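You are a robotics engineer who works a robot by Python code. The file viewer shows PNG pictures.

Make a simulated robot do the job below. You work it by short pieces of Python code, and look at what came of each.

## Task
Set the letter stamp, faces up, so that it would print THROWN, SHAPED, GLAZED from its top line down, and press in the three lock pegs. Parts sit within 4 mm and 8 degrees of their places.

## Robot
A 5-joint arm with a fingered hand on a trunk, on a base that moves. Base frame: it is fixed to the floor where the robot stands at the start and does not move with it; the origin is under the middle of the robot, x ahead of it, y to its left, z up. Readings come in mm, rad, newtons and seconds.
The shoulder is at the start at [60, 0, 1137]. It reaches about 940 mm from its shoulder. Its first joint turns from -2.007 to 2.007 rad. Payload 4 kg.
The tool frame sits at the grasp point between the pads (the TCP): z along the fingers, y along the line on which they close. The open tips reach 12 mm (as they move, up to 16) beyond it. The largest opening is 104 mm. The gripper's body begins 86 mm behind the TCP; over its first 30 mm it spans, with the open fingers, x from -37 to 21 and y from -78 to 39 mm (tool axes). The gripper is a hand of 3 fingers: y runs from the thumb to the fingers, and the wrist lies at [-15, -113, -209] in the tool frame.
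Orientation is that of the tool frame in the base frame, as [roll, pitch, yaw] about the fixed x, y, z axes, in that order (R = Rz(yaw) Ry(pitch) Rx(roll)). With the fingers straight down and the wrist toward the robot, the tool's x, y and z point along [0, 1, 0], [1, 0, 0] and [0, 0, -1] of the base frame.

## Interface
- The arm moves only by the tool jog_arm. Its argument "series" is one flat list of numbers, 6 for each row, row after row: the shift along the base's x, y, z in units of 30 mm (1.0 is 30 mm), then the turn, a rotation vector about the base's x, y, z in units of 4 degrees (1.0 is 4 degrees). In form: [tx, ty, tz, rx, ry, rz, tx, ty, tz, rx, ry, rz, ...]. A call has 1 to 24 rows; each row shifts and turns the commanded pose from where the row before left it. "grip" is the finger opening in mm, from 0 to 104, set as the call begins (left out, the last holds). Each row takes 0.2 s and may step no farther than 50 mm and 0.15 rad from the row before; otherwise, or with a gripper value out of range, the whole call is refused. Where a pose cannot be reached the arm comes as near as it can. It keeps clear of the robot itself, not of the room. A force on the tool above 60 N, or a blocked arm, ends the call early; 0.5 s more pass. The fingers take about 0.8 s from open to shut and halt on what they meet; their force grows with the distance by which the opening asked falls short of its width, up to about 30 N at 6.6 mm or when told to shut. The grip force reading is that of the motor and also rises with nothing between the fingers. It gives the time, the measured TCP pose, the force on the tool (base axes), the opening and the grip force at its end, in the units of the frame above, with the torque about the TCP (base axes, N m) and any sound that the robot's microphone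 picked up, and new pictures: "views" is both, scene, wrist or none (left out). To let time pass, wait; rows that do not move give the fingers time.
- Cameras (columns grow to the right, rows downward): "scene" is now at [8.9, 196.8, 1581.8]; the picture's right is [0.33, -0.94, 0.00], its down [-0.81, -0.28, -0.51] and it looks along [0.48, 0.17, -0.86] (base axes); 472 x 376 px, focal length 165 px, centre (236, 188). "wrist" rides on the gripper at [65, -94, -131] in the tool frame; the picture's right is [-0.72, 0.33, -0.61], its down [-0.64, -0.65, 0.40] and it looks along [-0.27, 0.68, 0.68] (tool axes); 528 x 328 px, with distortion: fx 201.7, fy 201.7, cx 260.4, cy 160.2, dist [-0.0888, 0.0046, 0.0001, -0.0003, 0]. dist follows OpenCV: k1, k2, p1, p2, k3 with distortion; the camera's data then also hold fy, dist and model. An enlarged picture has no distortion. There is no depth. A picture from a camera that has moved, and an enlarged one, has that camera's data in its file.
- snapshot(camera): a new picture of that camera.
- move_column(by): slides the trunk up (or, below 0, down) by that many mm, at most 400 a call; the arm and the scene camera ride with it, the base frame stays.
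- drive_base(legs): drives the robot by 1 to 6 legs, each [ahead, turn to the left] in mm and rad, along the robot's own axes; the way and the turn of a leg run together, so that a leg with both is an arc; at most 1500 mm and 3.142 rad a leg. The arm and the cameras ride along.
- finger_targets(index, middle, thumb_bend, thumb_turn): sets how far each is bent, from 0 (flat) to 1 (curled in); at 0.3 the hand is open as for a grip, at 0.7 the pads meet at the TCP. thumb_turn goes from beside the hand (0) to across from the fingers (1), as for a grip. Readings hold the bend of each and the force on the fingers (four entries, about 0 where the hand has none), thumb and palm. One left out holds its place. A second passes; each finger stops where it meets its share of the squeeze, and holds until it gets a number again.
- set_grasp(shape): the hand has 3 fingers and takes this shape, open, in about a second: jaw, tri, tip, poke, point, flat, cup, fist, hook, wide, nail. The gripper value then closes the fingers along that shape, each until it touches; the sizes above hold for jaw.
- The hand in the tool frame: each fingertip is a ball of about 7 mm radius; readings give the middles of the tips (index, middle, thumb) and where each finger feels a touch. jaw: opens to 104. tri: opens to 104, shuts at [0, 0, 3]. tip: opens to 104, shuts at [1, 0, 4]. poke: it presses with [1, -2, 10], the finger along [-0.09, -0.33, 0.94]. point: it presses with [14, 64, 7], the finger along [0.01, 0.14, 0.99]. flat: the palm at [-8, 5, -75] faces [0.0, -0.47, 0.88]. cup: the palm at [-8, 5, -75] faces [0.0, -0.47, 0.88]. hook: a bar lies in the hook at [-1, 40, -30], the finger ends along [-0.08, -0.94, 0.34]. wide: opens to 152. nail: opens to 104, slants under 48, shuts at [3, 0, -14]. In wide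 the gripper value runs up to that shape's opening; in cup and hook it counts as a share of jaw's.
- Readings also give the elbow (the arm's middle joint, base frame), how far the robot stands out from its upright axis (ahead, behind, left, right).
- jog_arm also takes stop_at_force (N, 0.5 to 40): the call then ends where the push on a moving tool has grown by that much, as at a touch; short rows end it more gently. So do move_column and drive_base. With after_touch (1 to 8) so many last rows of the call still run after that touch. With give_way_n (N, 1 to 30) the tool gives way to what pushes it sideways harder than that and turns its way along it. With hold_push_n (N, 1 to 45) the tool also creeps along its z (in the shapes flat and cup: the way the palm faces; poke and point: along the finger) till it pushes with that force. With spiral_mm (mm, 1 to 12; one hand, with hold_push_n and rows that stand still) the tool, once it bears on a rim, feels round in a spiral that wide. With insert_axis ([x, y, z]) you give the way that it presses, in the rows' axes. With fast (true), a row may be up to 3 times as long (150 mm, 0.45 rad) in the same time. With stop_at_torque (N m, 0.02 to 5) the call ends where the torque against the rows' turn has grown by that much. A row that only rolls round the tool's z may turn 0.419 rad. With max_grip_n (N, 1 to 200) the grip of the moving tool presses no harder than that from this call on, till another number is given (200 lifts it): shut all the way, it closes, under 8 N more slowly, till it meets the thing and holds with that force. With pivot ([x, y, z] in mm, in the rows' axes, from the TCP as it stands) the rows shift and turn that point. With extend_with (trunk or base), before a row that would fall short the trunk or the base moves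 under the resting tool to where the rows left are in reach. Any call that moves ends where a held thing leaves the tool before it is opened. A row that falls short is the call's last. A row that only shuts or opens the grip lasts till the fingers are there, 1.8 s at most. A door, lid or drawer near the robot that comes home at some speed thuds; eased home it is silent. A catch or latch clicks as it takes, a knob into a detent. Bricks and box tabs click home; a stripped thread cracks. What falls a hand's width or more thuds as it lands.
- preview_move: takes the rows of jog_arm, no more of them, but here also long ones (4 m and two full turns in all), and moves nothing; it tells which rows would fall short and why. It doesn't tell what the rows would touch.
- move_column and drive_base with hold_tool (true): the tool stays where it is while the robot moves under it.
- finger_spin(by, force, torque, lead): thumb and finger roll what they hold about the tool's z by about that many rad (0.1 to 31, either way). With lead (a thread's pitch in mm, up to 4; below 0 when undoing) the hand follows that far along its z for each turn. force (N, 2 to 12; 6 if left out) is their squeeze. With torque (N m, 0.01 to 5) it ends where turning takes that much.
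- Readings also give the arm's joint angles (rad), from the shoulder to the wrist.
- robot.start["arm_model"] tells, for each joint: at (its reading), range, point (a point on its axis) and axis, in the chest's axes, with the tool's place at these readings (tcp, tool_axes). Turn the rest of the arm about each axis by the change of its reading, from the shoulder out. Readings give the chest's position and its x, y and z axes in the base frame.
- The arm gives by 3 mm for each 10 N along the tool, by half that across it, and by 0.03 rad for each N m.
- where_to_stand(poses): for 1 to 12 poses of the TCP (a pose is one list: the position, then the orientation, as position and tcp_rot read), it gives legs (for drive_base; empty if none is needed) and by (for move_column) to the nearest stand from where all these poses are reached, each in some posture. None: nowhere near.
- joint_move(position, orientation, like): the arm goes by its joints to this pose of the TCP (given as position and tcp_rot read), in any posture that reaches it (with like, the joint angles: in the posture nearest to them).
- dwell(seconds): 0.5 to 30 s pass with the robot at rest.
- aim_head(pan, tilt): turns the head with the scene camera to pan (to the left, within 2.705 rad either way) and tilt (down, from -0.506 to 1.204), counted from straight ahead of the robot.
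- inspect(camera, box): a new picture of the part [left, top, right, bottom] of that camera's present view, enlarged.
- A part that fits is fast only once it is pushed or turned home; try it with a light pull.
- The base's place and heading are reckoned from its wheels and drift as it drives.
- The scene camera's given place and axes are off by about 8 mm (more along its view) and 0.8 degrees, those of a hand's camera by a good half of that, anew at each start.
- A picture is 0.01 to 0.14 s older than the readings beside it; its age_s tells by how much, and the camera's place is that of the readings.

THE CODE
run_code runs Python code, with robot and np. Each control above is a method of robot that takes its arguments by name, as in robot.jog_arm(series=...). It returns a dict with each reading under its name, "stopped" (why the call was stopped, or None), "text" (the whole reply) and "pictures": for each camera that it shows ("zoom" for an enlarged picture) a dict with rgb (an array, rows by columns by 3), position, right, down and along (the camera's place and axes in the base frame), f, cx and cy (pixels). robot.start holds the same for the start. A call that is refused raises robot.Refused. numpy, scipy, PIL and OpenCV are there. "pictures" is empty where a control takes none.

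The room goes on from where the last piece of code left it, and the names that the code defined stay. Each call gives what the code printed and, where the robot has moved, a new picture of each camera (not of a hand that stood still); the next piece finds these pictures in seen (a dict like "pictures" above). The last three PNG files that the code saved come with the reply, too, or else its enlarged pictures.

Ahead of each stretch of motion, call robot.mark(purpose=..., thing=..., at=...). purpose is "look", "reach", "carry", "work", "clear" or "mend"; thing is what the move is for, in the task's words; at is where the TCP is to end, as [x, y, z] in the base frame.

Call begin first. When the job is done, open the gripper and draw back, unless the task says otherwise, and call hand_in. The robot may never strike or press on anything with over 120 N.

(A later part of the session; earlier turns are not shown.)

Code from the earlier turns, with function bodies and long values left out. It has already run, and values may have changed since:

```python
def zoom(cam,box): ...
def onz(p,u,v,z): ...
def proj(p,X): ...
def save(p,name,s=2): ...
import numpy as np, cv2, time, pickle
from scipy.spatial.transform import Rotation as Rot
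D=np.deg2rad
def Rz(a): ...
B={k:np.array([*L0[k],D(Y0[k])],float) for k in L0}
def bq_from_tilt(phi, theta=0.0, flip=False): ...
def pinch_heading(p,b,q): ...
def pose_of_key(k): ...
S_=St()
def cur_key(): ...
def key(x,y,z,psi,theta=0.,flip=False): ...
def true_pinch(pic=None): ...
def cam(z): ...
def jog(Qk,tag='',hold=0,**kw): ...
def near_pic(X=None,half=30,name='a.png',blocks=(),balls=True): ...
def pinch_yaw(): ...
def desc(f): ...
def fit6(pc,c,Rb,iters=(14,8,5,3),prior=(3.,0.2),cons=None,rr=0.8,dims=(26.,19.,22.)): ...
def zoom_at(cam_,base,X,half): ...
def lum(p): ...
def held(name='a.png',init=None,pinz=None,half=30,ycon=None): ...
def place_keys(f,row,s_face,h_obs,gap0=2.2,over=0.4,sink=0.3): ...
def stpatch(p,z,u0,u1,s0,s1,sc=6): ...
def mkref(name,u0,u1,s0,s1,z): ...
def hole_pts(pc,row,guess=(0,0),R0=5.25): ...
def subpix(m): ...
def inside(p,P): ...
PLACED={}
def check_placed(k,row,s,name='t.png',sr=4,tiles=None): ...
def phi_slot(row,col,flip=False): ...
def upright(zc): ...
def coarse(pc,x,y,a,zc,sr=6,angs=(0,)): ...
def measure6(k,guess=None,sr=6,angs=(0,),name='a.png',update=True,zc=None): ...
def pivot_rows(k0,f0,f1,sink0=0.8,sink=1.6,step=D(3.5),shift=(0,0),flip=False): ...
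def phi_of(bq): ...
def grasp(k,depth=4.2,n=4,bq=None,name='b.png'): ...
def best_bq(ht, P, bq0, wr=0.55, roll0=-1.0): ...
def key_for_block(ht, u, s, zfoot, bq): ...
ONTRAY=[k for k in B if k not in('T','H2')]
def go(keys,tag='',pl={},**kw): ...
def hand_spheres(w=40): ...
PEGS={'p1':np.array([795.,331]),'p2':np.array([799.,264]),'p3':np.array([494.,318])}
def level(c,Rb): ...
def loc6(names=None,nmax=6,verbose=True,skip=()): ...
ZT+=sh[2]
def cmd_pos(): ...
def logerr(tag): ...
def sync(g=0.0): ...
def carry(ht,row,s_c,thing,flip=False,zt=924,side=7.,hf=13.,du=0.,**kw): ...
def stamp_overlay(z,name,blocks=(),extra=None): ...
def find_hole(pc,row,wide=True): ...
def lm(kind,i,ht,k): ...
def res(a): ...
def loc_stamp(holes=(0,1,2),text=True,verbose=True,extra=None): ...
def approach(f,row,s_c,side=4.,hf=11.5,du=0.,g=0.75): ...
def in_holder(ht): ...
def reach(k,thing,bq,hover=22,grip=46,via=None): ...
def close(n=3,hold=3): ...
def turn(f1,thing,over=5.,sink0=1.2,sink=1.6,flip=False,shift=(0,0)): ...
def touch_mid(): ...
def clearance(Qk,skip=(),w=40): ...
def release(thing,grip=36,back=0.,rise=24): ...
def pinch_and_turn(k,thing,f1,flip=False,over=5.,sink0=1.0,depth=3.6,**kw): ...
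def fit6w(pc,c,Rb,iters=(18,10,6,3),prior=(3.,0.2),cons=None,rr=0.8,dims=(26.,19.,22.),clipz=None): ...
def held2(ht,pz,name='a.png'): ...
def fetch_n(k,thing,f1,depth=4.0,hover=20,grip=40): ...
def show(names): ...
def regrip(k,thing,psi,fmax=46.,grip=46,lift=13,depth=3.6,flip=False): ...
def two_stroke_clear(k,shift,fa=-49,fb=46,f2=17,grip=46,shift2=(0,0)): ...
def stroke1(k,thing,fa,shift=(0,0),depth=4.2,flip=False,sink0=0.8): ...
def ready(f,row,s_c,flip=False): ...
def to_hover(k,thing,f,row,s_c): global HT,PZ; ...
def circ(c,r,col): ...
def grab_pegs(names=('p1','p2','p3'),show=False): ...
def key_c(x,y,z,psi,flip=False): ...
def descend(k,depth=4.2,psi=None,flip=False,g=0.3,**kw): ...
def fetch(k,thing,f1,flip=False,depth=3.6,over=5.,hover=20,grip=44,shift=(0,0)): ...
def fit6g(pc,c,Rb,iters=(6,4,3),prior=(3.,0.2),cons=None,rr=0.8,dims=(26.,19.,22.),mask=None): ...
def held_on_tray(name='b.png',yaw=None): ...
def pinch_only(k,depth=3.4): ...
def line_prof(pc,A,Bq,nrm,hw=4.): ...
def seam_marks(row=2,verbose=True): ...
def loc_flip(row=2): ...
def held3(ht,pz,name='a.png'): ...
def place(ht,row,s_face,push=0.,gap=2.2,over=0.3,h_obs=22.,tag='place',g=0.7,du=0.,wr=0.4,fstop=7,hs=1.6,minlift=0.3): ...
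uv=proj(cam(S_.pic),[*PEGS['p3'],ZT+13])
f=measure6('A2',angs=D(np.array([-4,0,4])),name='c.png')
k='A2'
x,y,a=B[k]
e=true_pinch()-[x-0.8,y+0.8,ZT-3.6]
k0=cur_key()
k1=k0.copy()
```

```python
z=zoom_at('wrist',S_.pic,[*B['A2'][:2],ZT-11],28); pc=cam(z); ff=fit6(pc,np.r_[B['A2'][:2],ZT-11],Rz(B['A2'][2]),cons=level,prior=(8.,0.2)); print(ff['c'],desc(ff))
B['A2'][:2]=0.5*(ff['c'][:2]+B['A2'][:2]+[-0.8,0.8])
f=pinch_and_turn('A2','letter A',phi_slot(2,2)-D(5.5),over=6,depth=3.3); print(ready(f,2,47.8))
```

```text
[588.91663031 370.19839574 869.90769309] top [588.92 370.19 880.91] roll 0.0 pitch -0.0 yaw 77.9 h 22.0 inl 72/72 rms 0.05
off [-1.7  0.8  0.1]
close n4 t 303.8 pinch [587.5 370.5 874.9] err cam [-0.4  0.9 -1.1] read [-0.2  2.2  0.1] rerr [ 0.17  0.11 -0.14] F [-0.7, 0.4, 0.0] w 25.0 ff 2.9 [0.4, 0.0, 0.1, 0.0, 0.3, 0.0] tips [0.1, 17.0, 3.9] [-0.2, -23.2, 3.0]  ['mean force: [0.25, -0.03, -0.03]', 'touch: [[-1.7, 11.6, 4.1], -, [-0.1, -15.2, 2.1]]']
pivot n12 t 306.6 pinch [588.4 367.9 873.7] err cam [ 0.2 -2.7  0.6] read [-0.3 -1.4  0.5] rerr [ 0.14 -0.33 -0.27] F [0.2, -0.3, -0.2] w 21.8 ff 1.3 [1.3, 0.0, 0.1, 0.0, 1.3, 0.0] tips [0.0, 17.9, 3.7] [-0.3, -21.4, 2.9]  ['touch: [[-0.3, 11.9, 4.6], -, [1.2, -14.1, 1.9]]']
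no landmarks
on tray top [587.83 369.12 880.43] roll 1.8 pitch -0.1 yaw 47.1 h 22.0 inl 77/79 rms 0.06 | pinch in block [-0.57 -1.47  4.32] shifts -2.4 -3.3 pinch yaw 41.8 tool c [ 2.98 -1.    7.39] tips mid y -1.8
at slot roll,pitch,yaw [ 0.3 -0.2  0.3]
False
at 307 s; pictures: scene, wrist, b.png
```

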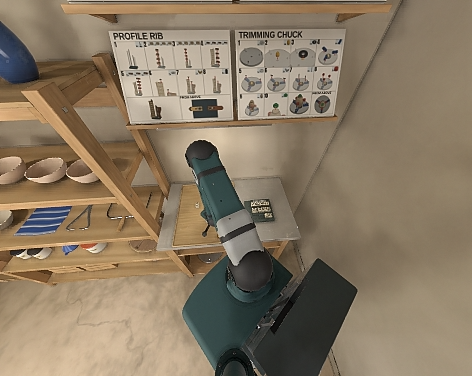

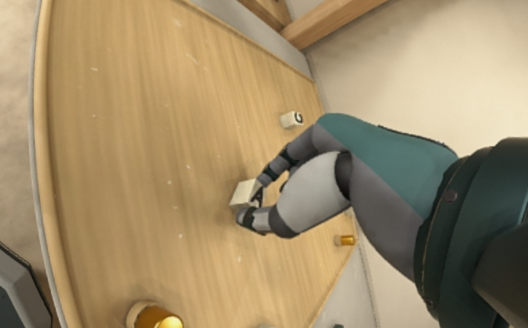

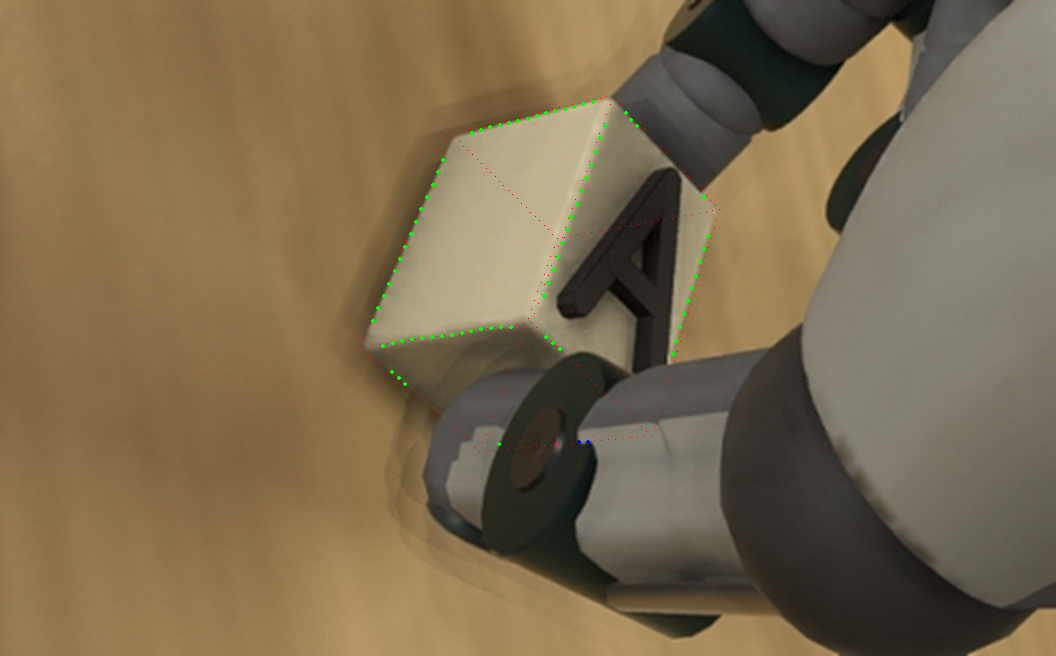

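```python
grab_pegs(('p3',))
HT=f['tool']; PZ=f['pin'][2]; ONTRAY.remove('A2')
carry(HT,2,47.8,'letter A',side=6,hf=14,grip=0,max_grip_n=3); loc_stamp(); f=held3(HT,PZ)
```

```text
bq [ 50.  -23.3] block roll,pitch,yaw [ 0.3 -0.2  0.3]
{'floor': (29.0, 0), '@A1': (4.6, 0), '@P': (6.7, 0), '@L': (5.8, 0)}
carry n13 t 309.7 pinch [610.1  45.3 896.1] err cam [-0.8  0.3  0.5] read [-0.8 -0.5  0.8] rerr [ 0.12 -0.11 -0.29] F [0.2, 0.5, -0.1] w 21.9 ff 3.1 [2.7, 0.0, 0.0, 0.0, 2.8, 0.0] tips [1.1, 16.5, 4.1] [-0.3, -21.4, 2.9]  ['touch: [[-0.6, 12.0, 3.8], -, [1.3, -14.4, 3.4]]']
loc ['h0', 'h1', 'h2'] [ 0.37 -0.34 -0.29] [0.01 0.02 0.01] res 0.3 0.17 pinch [-89.52  52.72 896.62] err [-0.62  0.46  1.05]
held top [610.37  46.62 903.2 ] roll 0.4 pitch -0.2 yaw 3.9 h 22.0 inl 76/76 rms 0.08 | pinch in block [-0.2  -1.2   4.44] shifts -1.5 -1.7 pinch yaw -1.7 tool c [ 2.72 -1.37  7.57] touch mid -1.5
foot centre [-89.29  54.03  14.94] lowest 14.8
at 310 s; pictures: scene, wrist, a.png
```

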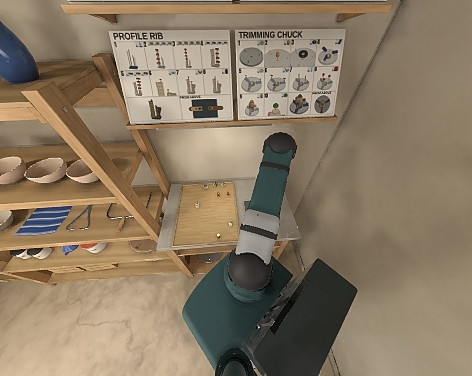

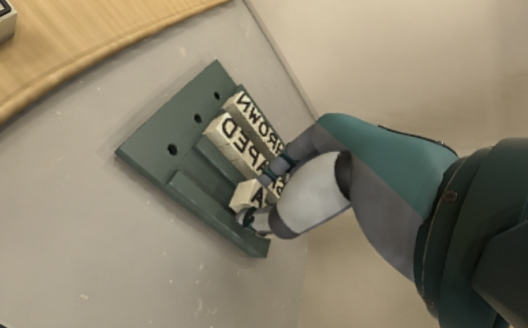

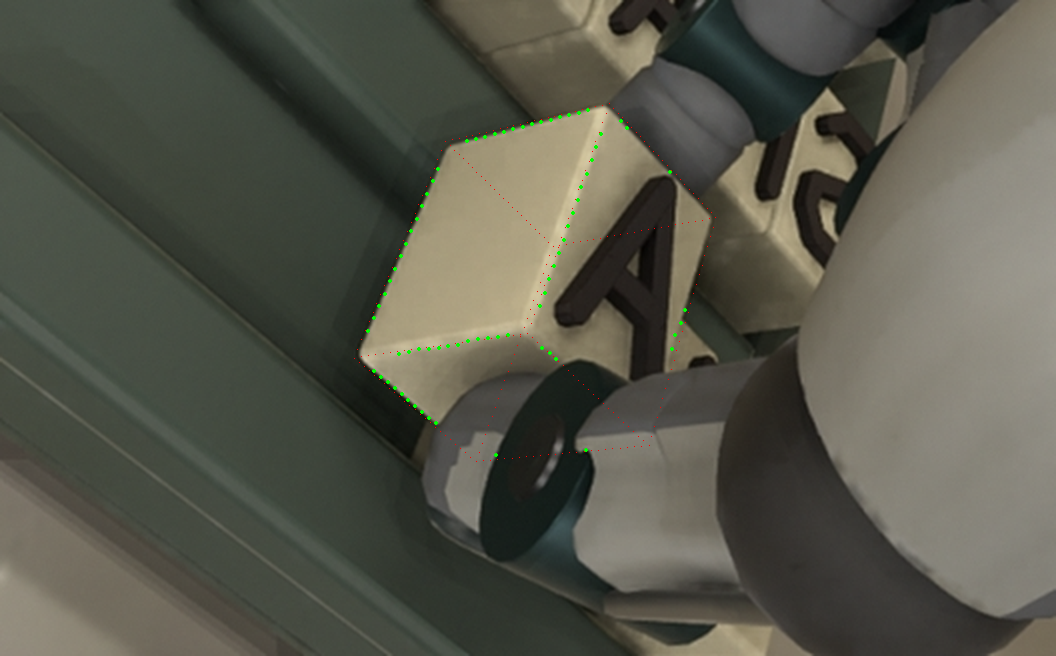

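```python
place(f['tool'],2,38.2,push=2.0,over=0.5); loc_stamp(); f2=held3(f['tool'],PZ)
```

```text
block roll,pitch,yaw [ 0.9 -0.1  0.3]
foot above floor at the end 2.6
place n9 t 311.8 pinch [610.8  40.1 882.6] err cam [-0.8  1.1 -1.8] read [-1.7 -0.5 -1.9] rerr [ 0.11 -0.04 -0.16] F [1.2, -0.5, 1.3] w 22.5 ff 3.2 [3.5, 0.0, 0.1, 0.1, 2.6, 0.0] tips [1.1, 16.5, 4.1] [-0.1, -20.1, 3.1]  ['touch: [[-0.3, 11.9, 4.2], -, [1.0, -14.7, 4.1]]']
loc ['h0', 'h1', 'h2'] [ 1.1   0.51 -1.23] [0.01 0.03 0.  ] res 0.2 0.15 pinch [-90.09  46.94 884.1 ] err [-1.54  0.78 -0.32]
held top [610.71  40.65 891.04] roll 3.4 pitch -3.6 yaw 5.0 h 22.0 inl 98/101 rms 0.10 | pinch in block [-1.23 -1.34  4.2 ] shifts -5.4 -7.6 pinch yaw -3.2 tool c [ 3.1  -0.2   7.09] touch mid -1.3
foot centre [-87.98  49.24   2.86] lowest 1.5
at 312 s; pictures: scene, wrist, a.png
```

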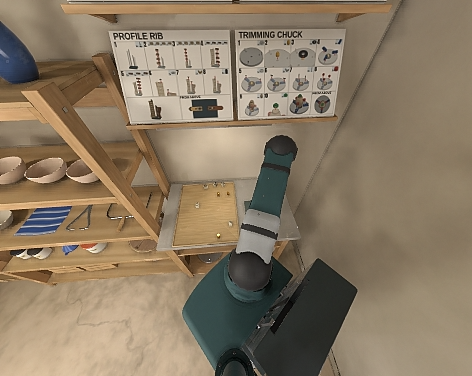

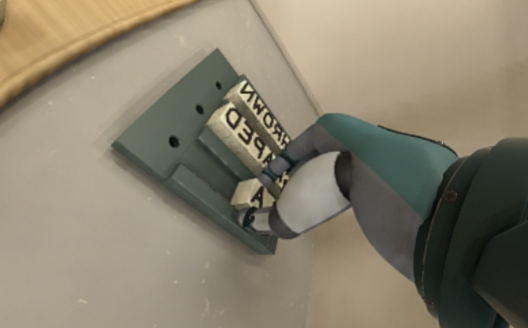

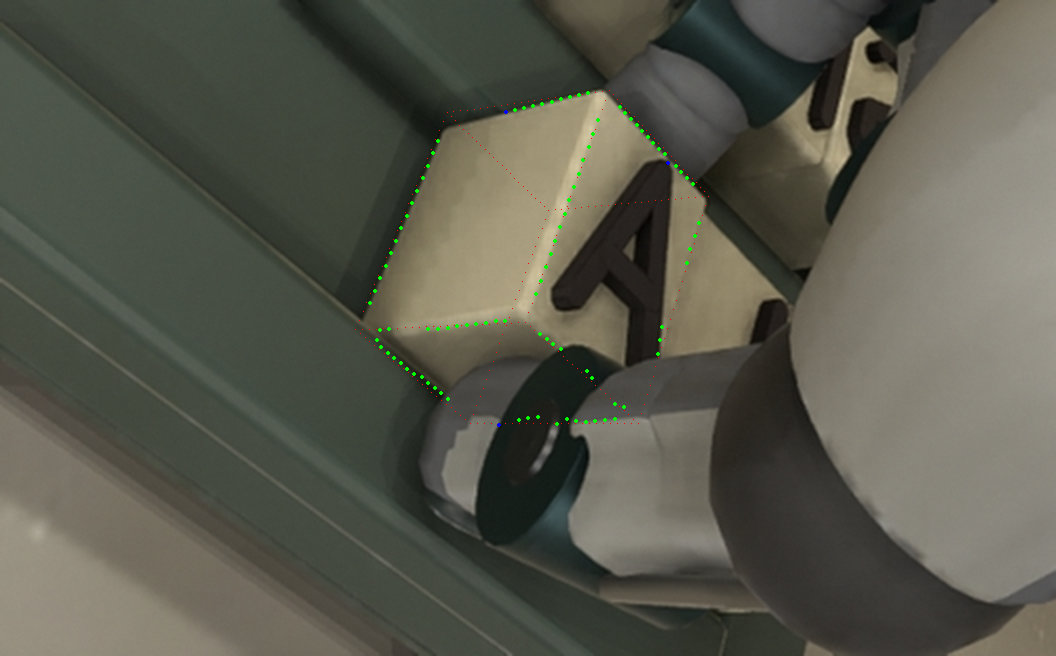

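```python
release('letter A',grip=29.5,back=0.0); loc_stamp(); PLACED['A2']=check_placed('A2',2,48.2)
```

```text
release n6 t 313.5 pinch [611.   39.4 909. ] err cam [-0.9 -0.9  1.5] read [-2.  -0.9  0.6] rerr [ 0.05 -0.03 -0.31] F [0.1, -1.3, -0.8] w 27.3 ff 0.1 [0.0, 0.0, 0.0, 0.1, 0.0, 0.0] tips [0.8, 21.1, 5.1] [0.4, -23.1, 3.4]  []
loc ['h0', 'h1', 'h2'] [-0.06 -0.11 -0.58] [ 0.02 -0.   -0.  ] res 0.6 0.35 pinch [-89.32  47.08 909.31] err [-1.24 -0.39  1.86]
A2 u -0.03 s 48.28 free z -0.9 roll -1.1 pitch -1.2 yaw -0.0 98
at 313 s; pictures: scene, wrist, t.png
```

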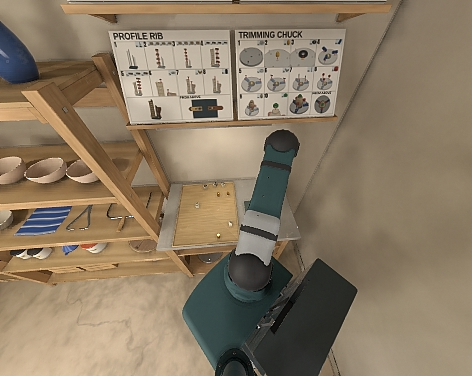

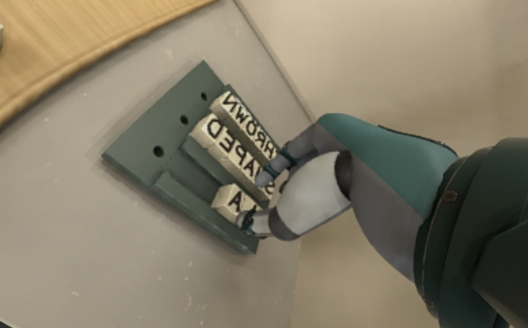

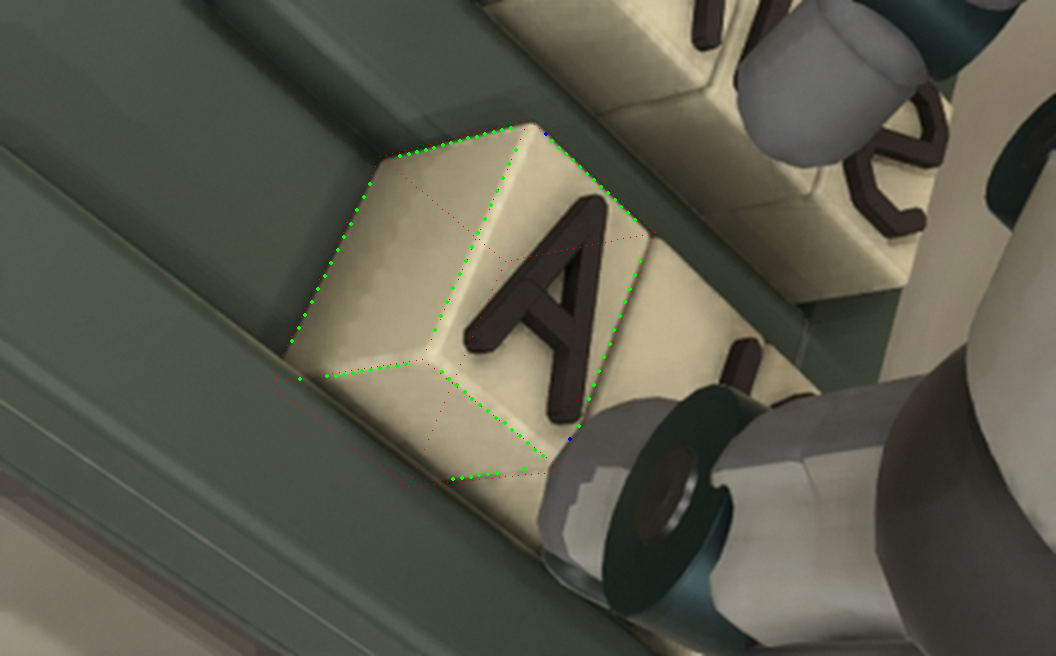

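```python
PLACED['L']=(-88.3,29,0)
z=zoom('wrist',[170,0,380,130]); pc=cam(z); save(pc,'a.png',2)
def maxx(Qk,w):
    m=(0,0)
    for k in Qk:
        p,R=pose_of_key(k)
        for i,(c,rad) in enumerate(hand_spheres(w)): m=max(m,(round((p+R@np.array(c,float))[0]+rad,1),i))
    return m
for k,f1 in (('Z',22),('E1',9)):
    x,y,a=B[k]; kk=key(x,y,ZT-4,a); f0=phi_of(kk[3:]); Q=pivot_rows(kk,f0,D(f1))
    print(k,np.degrees(f0),maxx([kk],44),maxx(Q,26),clearance([kk],skip=[k],w=44),clearance(Q,skip=[k],w=26))
```

```text
Z -38.28333511523352 (np.float64(925.7), 2) (np.float64(942.2), 11) {'floor': (8.9, 0), 'E1': (-0.1, 10)} {'floor': (6.8, 0), 'E1': (0.9, 10)}
E1 20.092874351587646 (np.float64(929.8), 11) (np.float64(939.3), 11) {'floor': (9.3, 0)} {'floor': (8.1, 0)}
at 313 s; pictures: a.png
```

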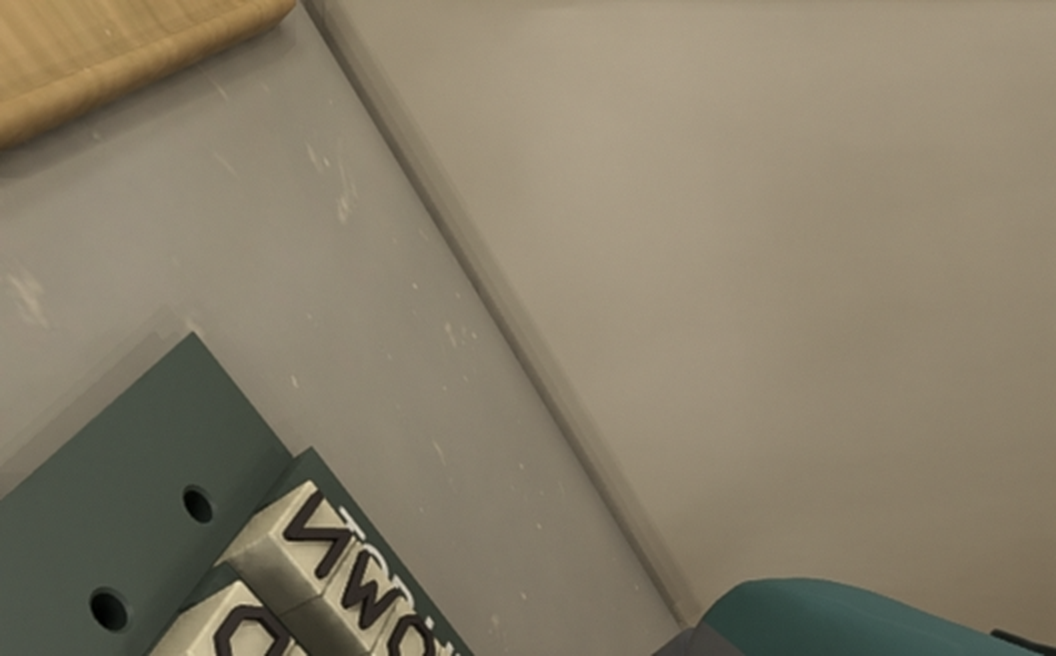

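```python
print(onz(pc,305/2,8/2,854).round(0),onz(pc,672/2,618/2,854).round(0))
x,y,a=B['Z']
for ph in (-38,-35,-32,-29):
    kk=np.r_[x,y,ZT-3.2,bq_from_tilt(D(ph))]; Q=pivot_rows(kk,D(ph),D(25),shift=(-12,4),sink0=1.0)
    print(ph,'mismatch %.1f'%np.degrees(pinch_heading(kk[:3],*kk[3:])-a),maxx(Q,26),clearance([kk],skip=['Z'],w=44),clearance(Q,skip=['Z'],w=26))
```

```text
[943. 223. 854.] [956. -94. 854.]
-38 mismatch 0.2 (np.float64(935.9), 12) {'floor': (9.7, 0), 'E1': (0.7, 10)} {'floor': (7.3, 0), 'E1': (1.6, 10)}
-35 mismatch 2.2 (np.float64(936.4), 12) {'floor': (9.7, 0), 'E1': (2.9, 10)} {'floor': (7.4, 0), 'E1': (3.8, 10)}
-32 mismatch 4.4 (np.float64(936.7), 12) {'floor': (9.7, 0), 'E1': (5.2, 10)} {'floor': (7.5, 0), 'E1': (6.1, 10)}
-29 mismatch 6.9 (np.float64(937.1), 12) {'floor': (9.8, 0), 'E1': (7.6, 10)} {'floor': (7.6, 0), 'E1': (8.7, 10)}
at 313 s; pictures: none, as the robot has not moved
```

```python
sc=robot.snapshot(camera='scene')['pictures']['scene']
zs=zoom('scene',[240,110,380,250]); save(zs,'a.png',2)
zw_=zoom('wrist',[240,200,380,328]); pw=cam(zw_); save(pw,'b.png',2)
zl=zoom('scene',[130,140,250,230]); save(zl,'c.png',2)
```

```text
at 313 s; pictures: a.png, b.png, c.png
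```

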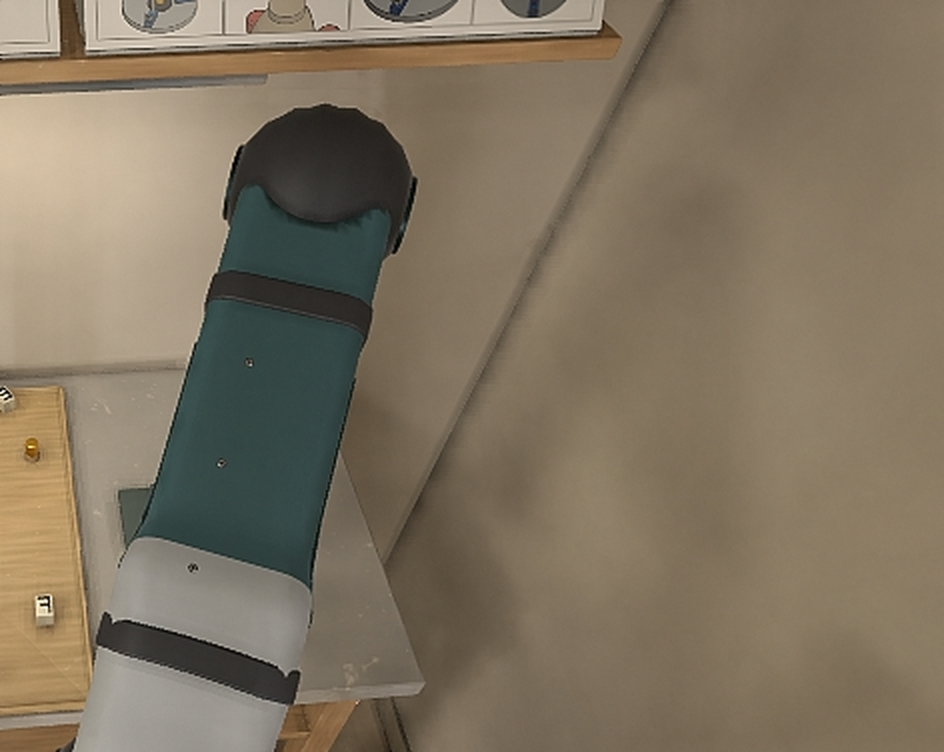

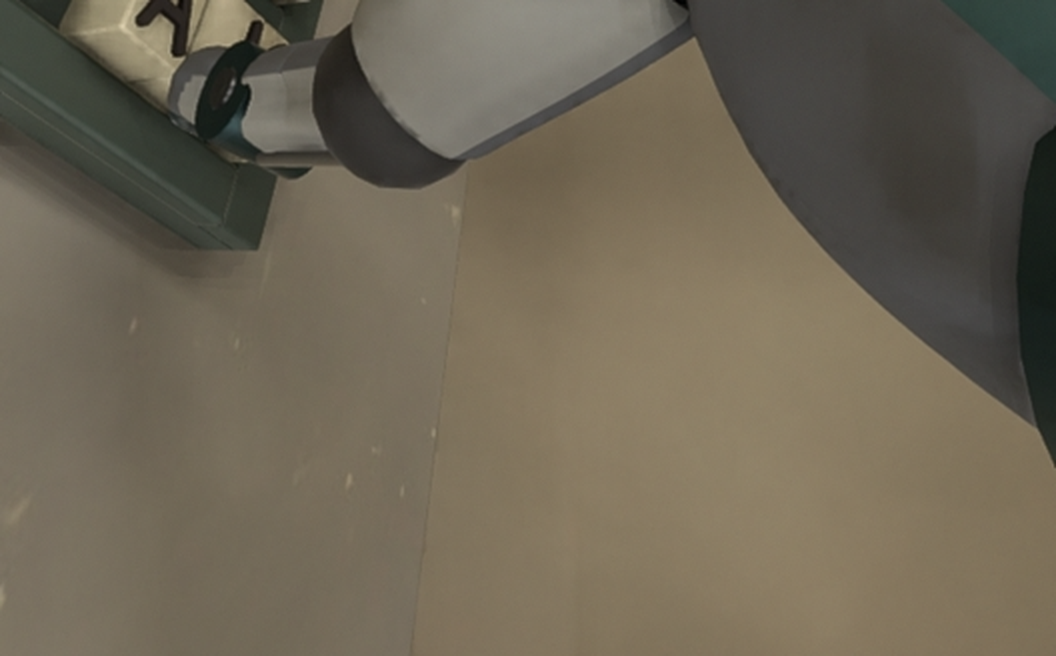

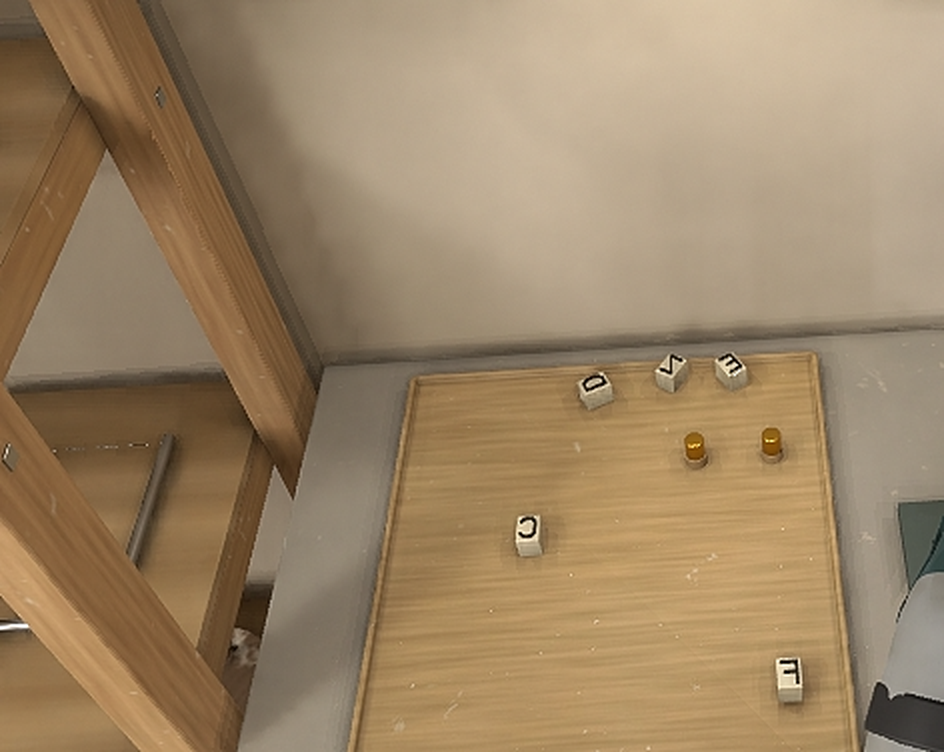

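```python
for nm,(u,v),zz in (('tableL',(325,366),854),('tableM',(660,346),854),('tableR',(940,330),854),('rimL',(412,377),864),('rimR',(817,352),864),('Z',(671,364),881),('E',(730,362),881),('D',(594,383),881),('skirt',(260,588),60),('floor',(260,600),0)):
    print(nm,onz(zl,u/2-.5,v/2-.5,zz).round(0))
print(B['Z'],B['E1'],B['D1'])
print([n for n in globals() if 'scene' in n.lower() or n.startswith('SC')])
```

```text
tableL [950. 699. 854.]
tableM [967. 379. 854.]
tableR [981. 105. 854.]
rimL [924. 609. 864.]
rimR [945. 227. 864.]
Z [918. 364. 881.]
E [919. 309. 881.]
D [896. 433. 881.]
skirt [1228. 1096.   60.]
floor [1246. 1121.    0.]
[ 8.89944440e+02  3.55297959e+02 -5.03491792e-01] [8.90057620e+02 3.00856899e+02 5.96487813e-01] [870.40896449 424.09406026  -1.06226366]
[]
at 313 s; pictures: none, as the robot has not moved
```

```python
def fetch(k,thing,f1,flip=False,depth=3.6,over=5.,hover=20,grip=44,shift=(0,0),dpsi=0.,xmax=935):
    x,y,a=B[k]; kk=key_c(x,y,ZT-depth,a+dpsi,flip=flip); f0=phi_of(kk[3:]); Q=pivot_rows(kk,f0,f1+np.sign(f1-f0)*D(over),flip=flip,shift=shift)
    cl=clearance(Q,skip=[k],w=26); cl2=clearance([kk],skip=[k],w=grip)
    print('phi %.1f -> %.1f'%(np.degrees(f0),np.degrees(f1)),cl,cl2,maxx(Q,26),maxx([kk],grip)); assert min(v[0] for v in list(cl.values())+list(cl2.values()))>1 and max(maxx(Q,26)[0],maxx([kk],grip)[0])<xmax
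    reach(k,thing,kk[3:],hover=hover,grip=grip)
    loc6(); f=measure6(k,name='c.png',angs=D(np.array([-3,0,3]))); assert f['inl'].sum()>35 and np.linalg.norm(B[k][:2]-[x,y])<4
    descend(k,depth=depth,flip=flip,psi=B[k][2]+dpsi); loc6(); near_pic(blocks=[B[k]],half=45)
fetch('Z','letter Z',phi_slot(2,3)+D(3.5),depth=3.0,over=5,shift=(-19,4),dpsi=D(3.8))
```

```text
phi -32.8 -> 20.1 {'floor': (7.9, 0), 'E1': (5.6, 10)} {'floor': (9.9, 0), 'E1': (4.7, 10)} (np.float64(933.6), 12) (np.float64(930.0), 3)
{'floor': (32.9, 0)}
to Z n13 t 316.5 pinch [890.6 356.1 900.7] err cam [0.6 0.8 0.7] read [ 0.3 -0.4 -0.7] rerr [ 0.22  0.02 -0.27] F [0.1, 0.0, -0.3] w 40.7 ff 0.1 [0.0, 0.1, 0.0, 0.0, 0.0, 0.1] tips [0.1, 28.7, 4.5] [0.1, -30.3, 3.1]  []
loc ['D1'] [0.38 0.06 0.02] [-0.    0.01 -0.01] res [0.3] err [0.54 0.42 0.74]
Z [889.69 355.07] yaw -28.8 moved [-0.3 -0.2] turned 0.0 inl 46/48 rms 0.06
down n4 t 317.5 pinch [889.7 355.6 877.1] err cam [-0.   0.5  0.1] read [-0.1 -0.3 -1.1] rerr [ 0.23 -0.04 -0.3 ] F [0.3, 0.1, 0.8] w 40.7 ff 0.1 [0.0, 0.1, 0.0, 0.0, 0.0, 0.0] tips [0.1, 28.7, 4.5] [0.1, -30.3, 3.1]  []
loc ['D1'] [ 0.51 -0.38  0.18] [0.02 0.02 0.  ] res [0.4] err [ 0.36 -0.05  0.34]
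at 318 s; pictures: scene, wrist, c.png, a.png
```

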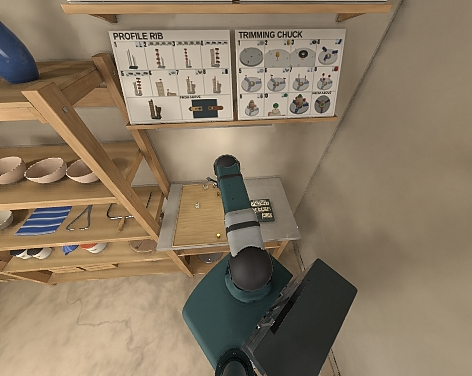

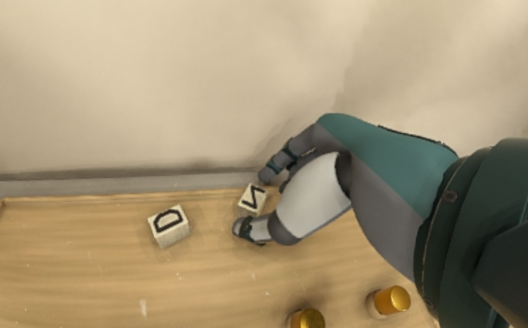

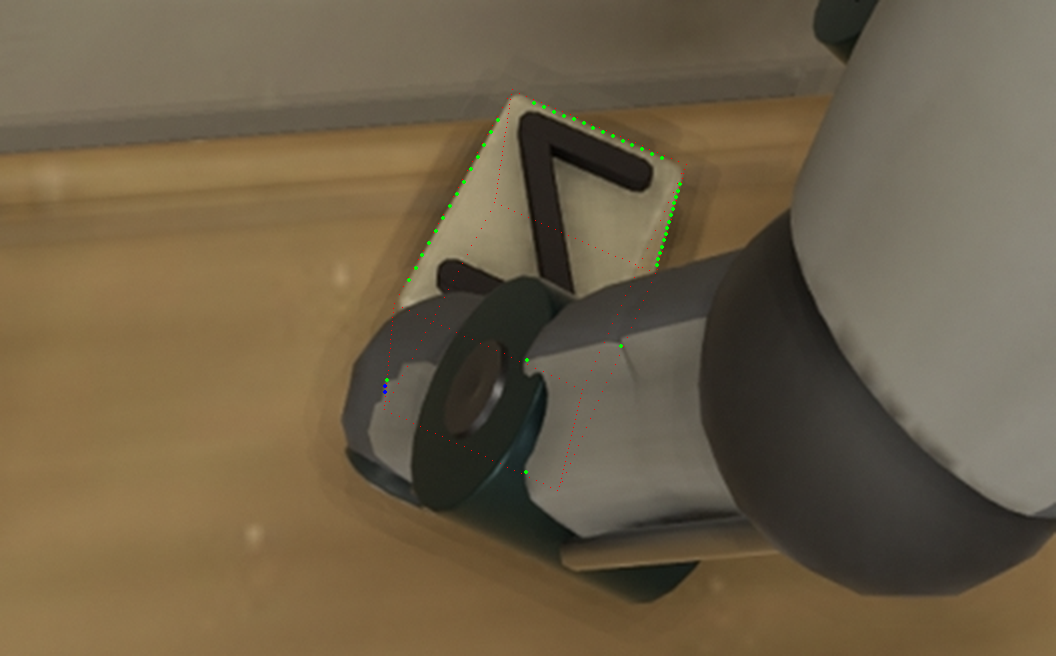

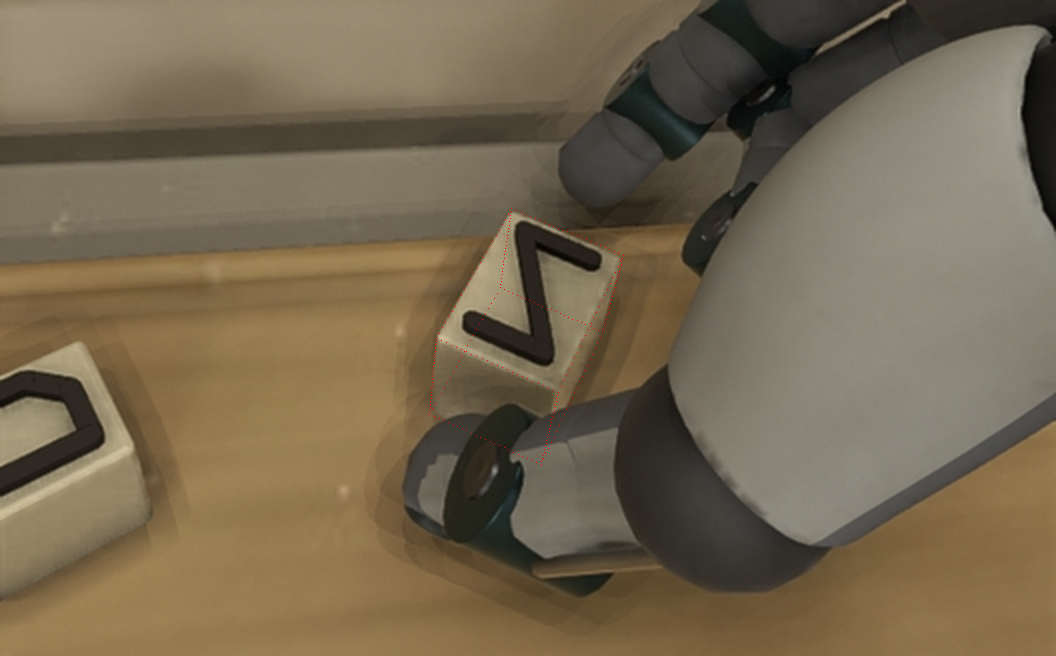

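```python
grab_pegs(('p1','p2'))
f=pinch_and_turn('Z','letter Z',phi_slot(2,3)+D(3.0),over=5,depth=3.0,shift=(-19,4),sink0=0.9,sink=1.4); print(ready(f,2,66.9))
```

```text
off [ 0.4 -0.1  0.3]
close n4 t 319.1 pinch [889.5 355.  877.4] err cam [ 0.1 -0.1  0.8] read [-0.4 -0.4 -1. ] rerr [ 0.29 -0.04 -0.38] F [1.6, 0.4, 0.2] w 19.9 ff 3.2 [3.8, 0.1, 0.0, 0.0, 3.7, 0.0] tips [-0.1, 16.0, 3.9] [-0.1, -21.6, 3.0]  ['mean force: [0.28, 0.32, 0.66]', 'touch: [[0.1, 10.7, 3.5], -, [0.0, -16.2, 2.7]]']
Traceback (most recent call last):
  File "code156", line 3, in <module>
    f=pinch_and_turn('Z','letter Z',phi_slot(2,3)+D(3.0),over=5,depth=3.0,shift=(-19,4),sink0=0.9,sink=1.4); print(ready(f,2,66.9))
  File "code76", line 13, in pinch_and_turn
    turn(f1,thing,over=over,flip=flip,sink0=sink0,**kw); loc6(skip=[k]); return held_on_tray('b.png')
    ~~~~^^^^^^^^^^^^^^^^^^^^^^^^^^^^^^^^^^^^^^^^^^^^^^^
  File "code67", line 9, in turn
    return jog(np.array(Qk),'pivot',grip=0,max_grip_n=1)
  File "code26", line 29, in jog
    r=keep(robot.jog_arm(series=rows,views='wrist',**kw),tag)
           ~~~~~~~~~~~~~^^^^^^^^^^^^^^^^^^^^^^^^^^^^^^^^
Refused: row 7 steps farther than a row can; nothing moved
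at 319 s; pictures: scene, wrist, 1228_zoom.png
```

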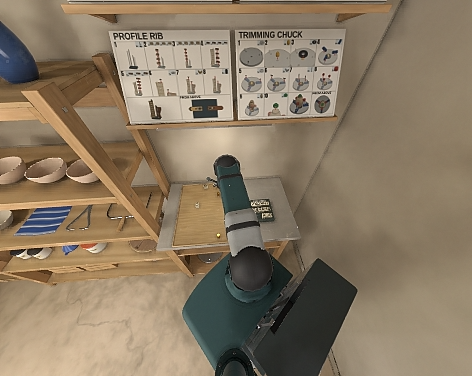

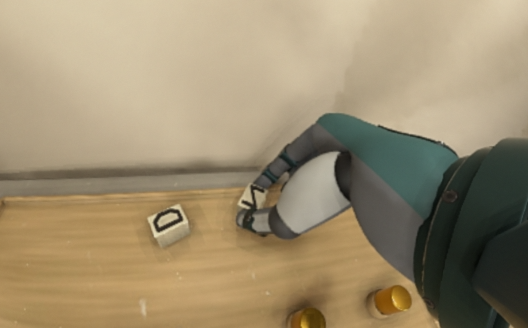

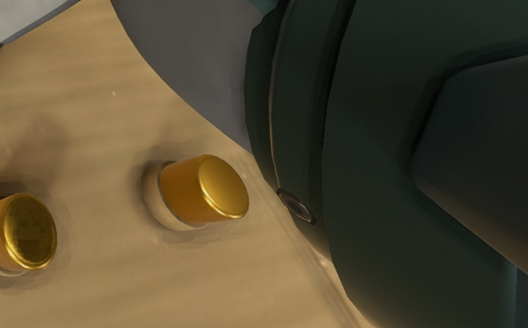

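```python
def turn(f1,thing,over=5.,sink0=1.2,sink=1.6,flip=False,shift=(0,0)):
    sync(); k0=cur_key(); f0=phi_of(S_.bq); sg_=np.sign(f1-f0)
    robot.mark(purpose='work',thing='turn %s on the tray'%thing,at=[k0[0]+shift[0],k0[1]+shift[1],k0[2]])
    for step in (4.5,4.1,3.7,3.3):
        Qk=list(pivot_rows(k0,f0,f1+sg_*D(over),sink0=sink0,sink=sink,step=D(step),flip=flip,shift=shift))
        if over: Qk+=[np.r_[Qk[-1][:3],bq_from_tilt(f1+sg_*D(over)*t,0,flip)] for t in(0.5,0.)]
        Rs=Rot.from_matrix(np.array([pose_of_key(k)[1] for k in [k0]+Qk]))
        if (Rs[1:]*Rs[:-1].inv()).magnitude().max()<0.146: break
    return jog(np.array(Qk),'pivot',grip=0,max_grip_n=1)
turn(phi_slot(2,3)+D(3.0),'letter Z',over=5,sink0=0.9,sink=1.4,shift=(-19,4)); loc6(skip=['Z']); f=held_on_tray('b.png'); print(ready(f,2,66.9))
```

```text
pivot n17 t 322.9 pinch [870.  360.2 875.4] err cam [-0.7  0.5  1.3] read [-0.8  0.5  1.2] rerr [ 0.3  -0.2  -0.26] F [1.0, -1.3, 0.6] w 18.0 ff 0.7 [2.0, 0.0, 0.1, 0.0, 1.9, 0.1] tips [0.2, 16.7, 4.4] [-0.6, -21.8, 3.3]  ['touch: [[-0.1, 9.7, 4.5], -, [-0.7, -17.2, 3.0]]']
loc ['D1'] [-0.44 -0.03 -0.17] [ 0.   -0.02 -0.  ] res [0.4] err [-1.07  0.65  0.98]
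on tray top [867.91 359.63 881.25] roll -14.1 pitch -1.2 yaw 36.9 h 22.0 inl 65/65 rms 0.06 | pinch in block [1.63 1.07 4.89] shifts -2.8 -0.5 pinch yaw 38.6 tool c [-0.16 -3.03  8.57] tips mid y -2.6
at slot roll,pitch,yaw [-10.4   1.   -2.1]
False
at 323 s; pictures: scene, wrist, b.png
```

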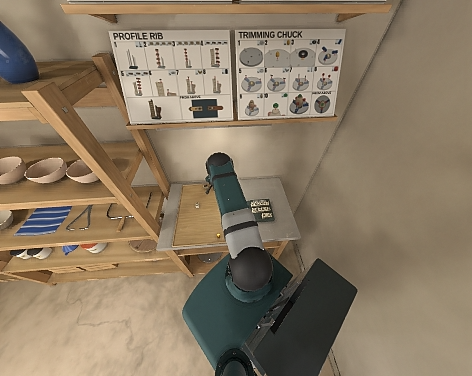

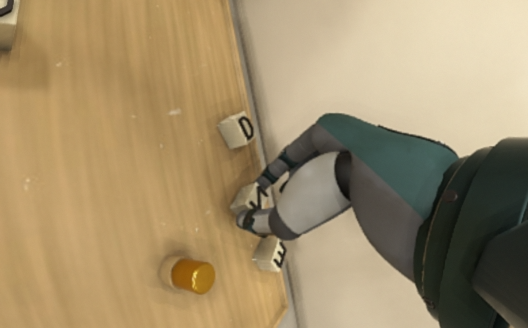

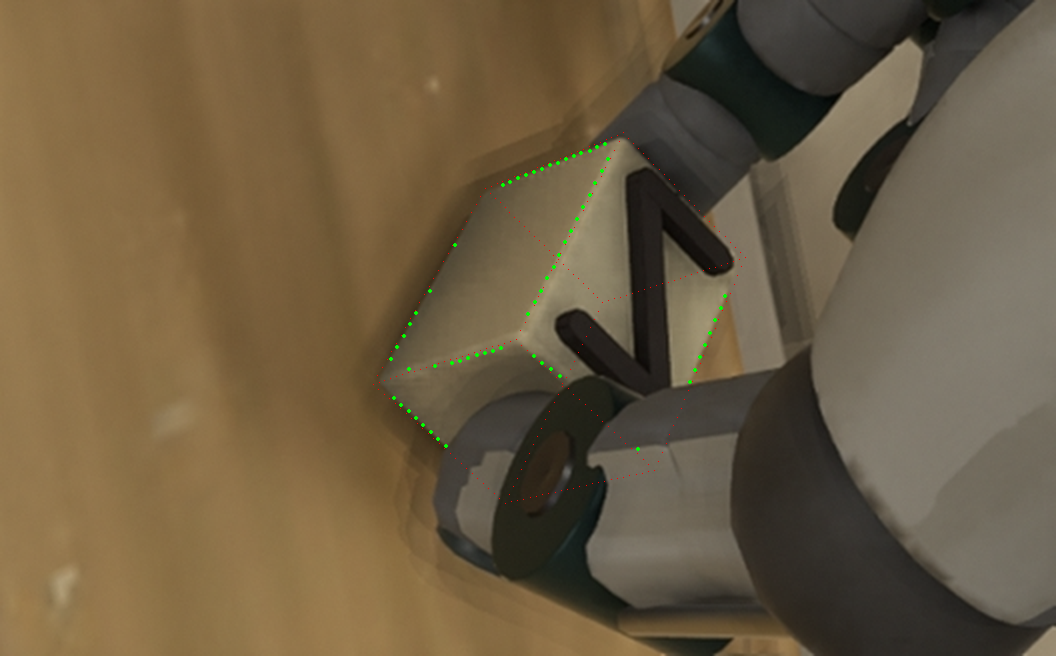

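```python
C=f['C']; e0=C[np.argsort(C[:,2])[:2]].mean(0); a=np.arctan2(f['R'][1,0],f['R'][0,0]); c=e0[:2]+9.5*np.array([np.sin(a),-np.cos(a)]); B['Z']=np.r_[c,a]; print(B['Z'])
robot.mark(purpose='mend',thing='letter Z',at=[c[0],c[1],ZT-3.4])
sync(0.5); k0=cur_key(); k1=key(c[0]+1.2*np.cos(a),c[1]+1.2*np.sin(a),ZT-3.4,a)
jog([k0,k0+(k1-k0)*0.3,k0+(k1-k0)*0.75,k1],'ease',grip=36)
loc6(skip=['Z']); measure6('Z',angs=D(np.array([-3,0,3])),name='c.png'); print(true_pinch(),np.degrees(pinch_yaw()))
```

```text
[8.71716510e+02 3.55411760e+02 6.43304137e-01]
ease n4 t 324.8 pinch [872.3 357.5 876.6] err cam [-0.3  1.4  0.1] read [ 0.2  0.7 -1.3] rerr [ 0.07 -0.04 -0.02] F [0.5, -0.5, 0.8] w 36.4 ff 0.2 [0.0, 0.0, 0.0, 0.0, 0.0, 0.0] tips [0.1, 25.1, 4.3] [-0.4, -26.7, 3.0]  []
loc ['D1'] [-0.56  0.48 -0.07] [-0.02 -0.02 -0.01] res [0.2] err [-0.79  1.01 -0.5 ]
Z [872.39 354.27] yaw 37.3 moved [ 0.7 -1.1] turned 0.4 inl 79/82 rms 0.12
[871.8865468  357.1460381  876.09327785] 36.944816584676175
at 325 s; pictures: scene, wrist, c.png
```

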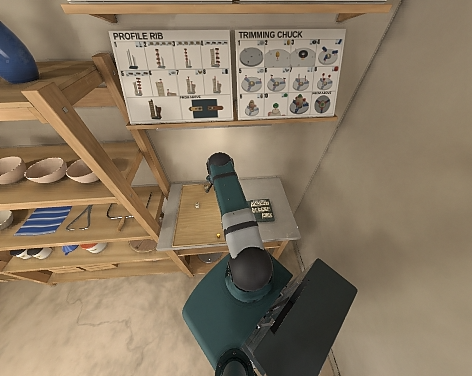

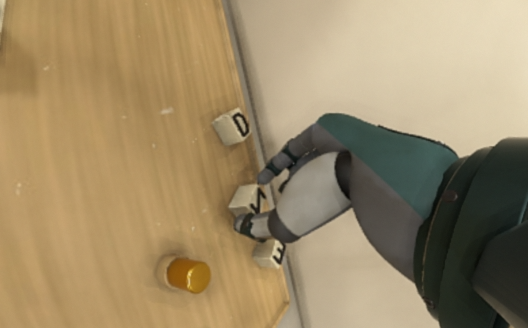

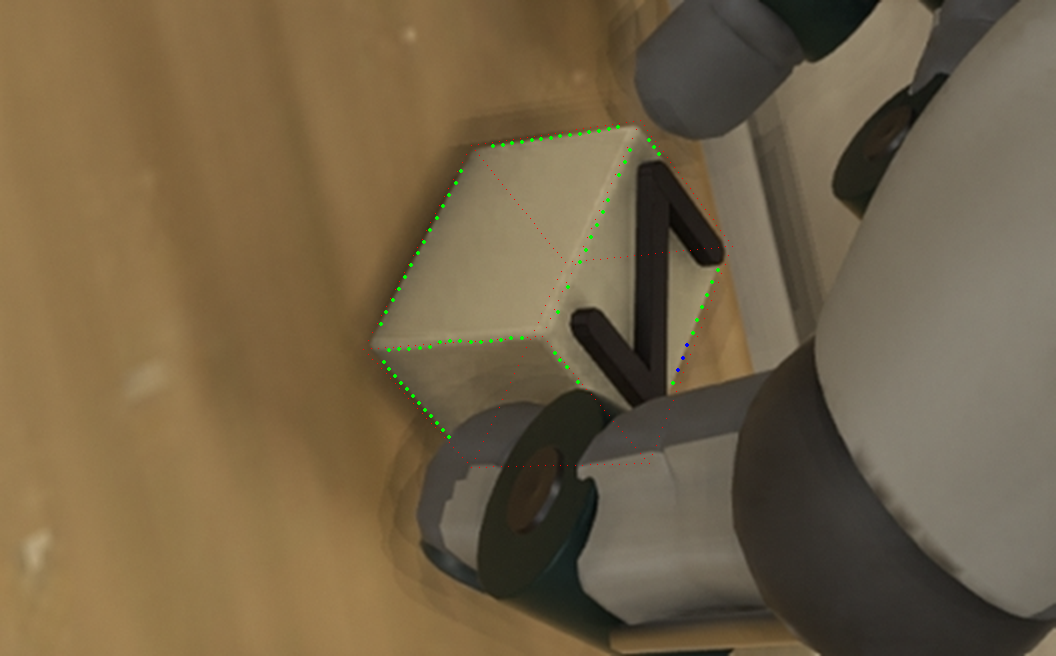

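```python
grab_pegs(('p1',))
robot.mark(purpose='reach',thing='letter Z',at=[*B['Z'][:2],ZT-3.4])
f=pinch_only('Z',depth=3.6)
if ready(f,2,66.9):
    HT=f['tool']; PZ=f['pin'][2]; ONTRAY.remove('Z')
    sync(); k0=cur_key(); print(k0)
```

```text
off [-0.5  2.9 -0.3]
close n4 t 326.1 pinch [872.5 354.3 877. ] err cam [-0.7 -0.1  0.3] read [ 0.  -0.5  0.8] rerr [-0.09  0.01 -0.01] F [1.1, -0.2, 0.3] w 22.1 ff 2.7 [3.3, 0.0, 0.1, 0.0, 3.2, 0.0] tips [-0.3, 19.1, 3.8] [0.1, -19.5, 3.3]  ['mean force: [-0.08, 0.25, 0.14]', 'touch: [[0.0, 13.7, 4.2], -, [0.2, -12.9, 2.8]]']
loc ['D1'] [ 0.08 -0.42 -0.12] [0.02 0.   0.  ] res [0.2] err [-0.72  0.34  0.54]
on tray top [874.26 355.52 880.32] roll 1.6 pitch 0.5 yaw 39.1 h 22.0 inl 83/84 rms 0.07 | pinch in block [-1.83  0.43  7.9 ] shifts -2.2 -2.6 pinch yaw 36.8 tool c [ 2.75  0.37 11.17] tips mid y -0.2
at slot roll,pitch,yaw [ 3.7 -0.6  1.2]
[ 8.73277780e+02  3.54180440e+02  8.76462136e+02  8.61233343e-01
 -5.00182616e-01]
at 326 s; pictures: scene, wrist, b.png
```

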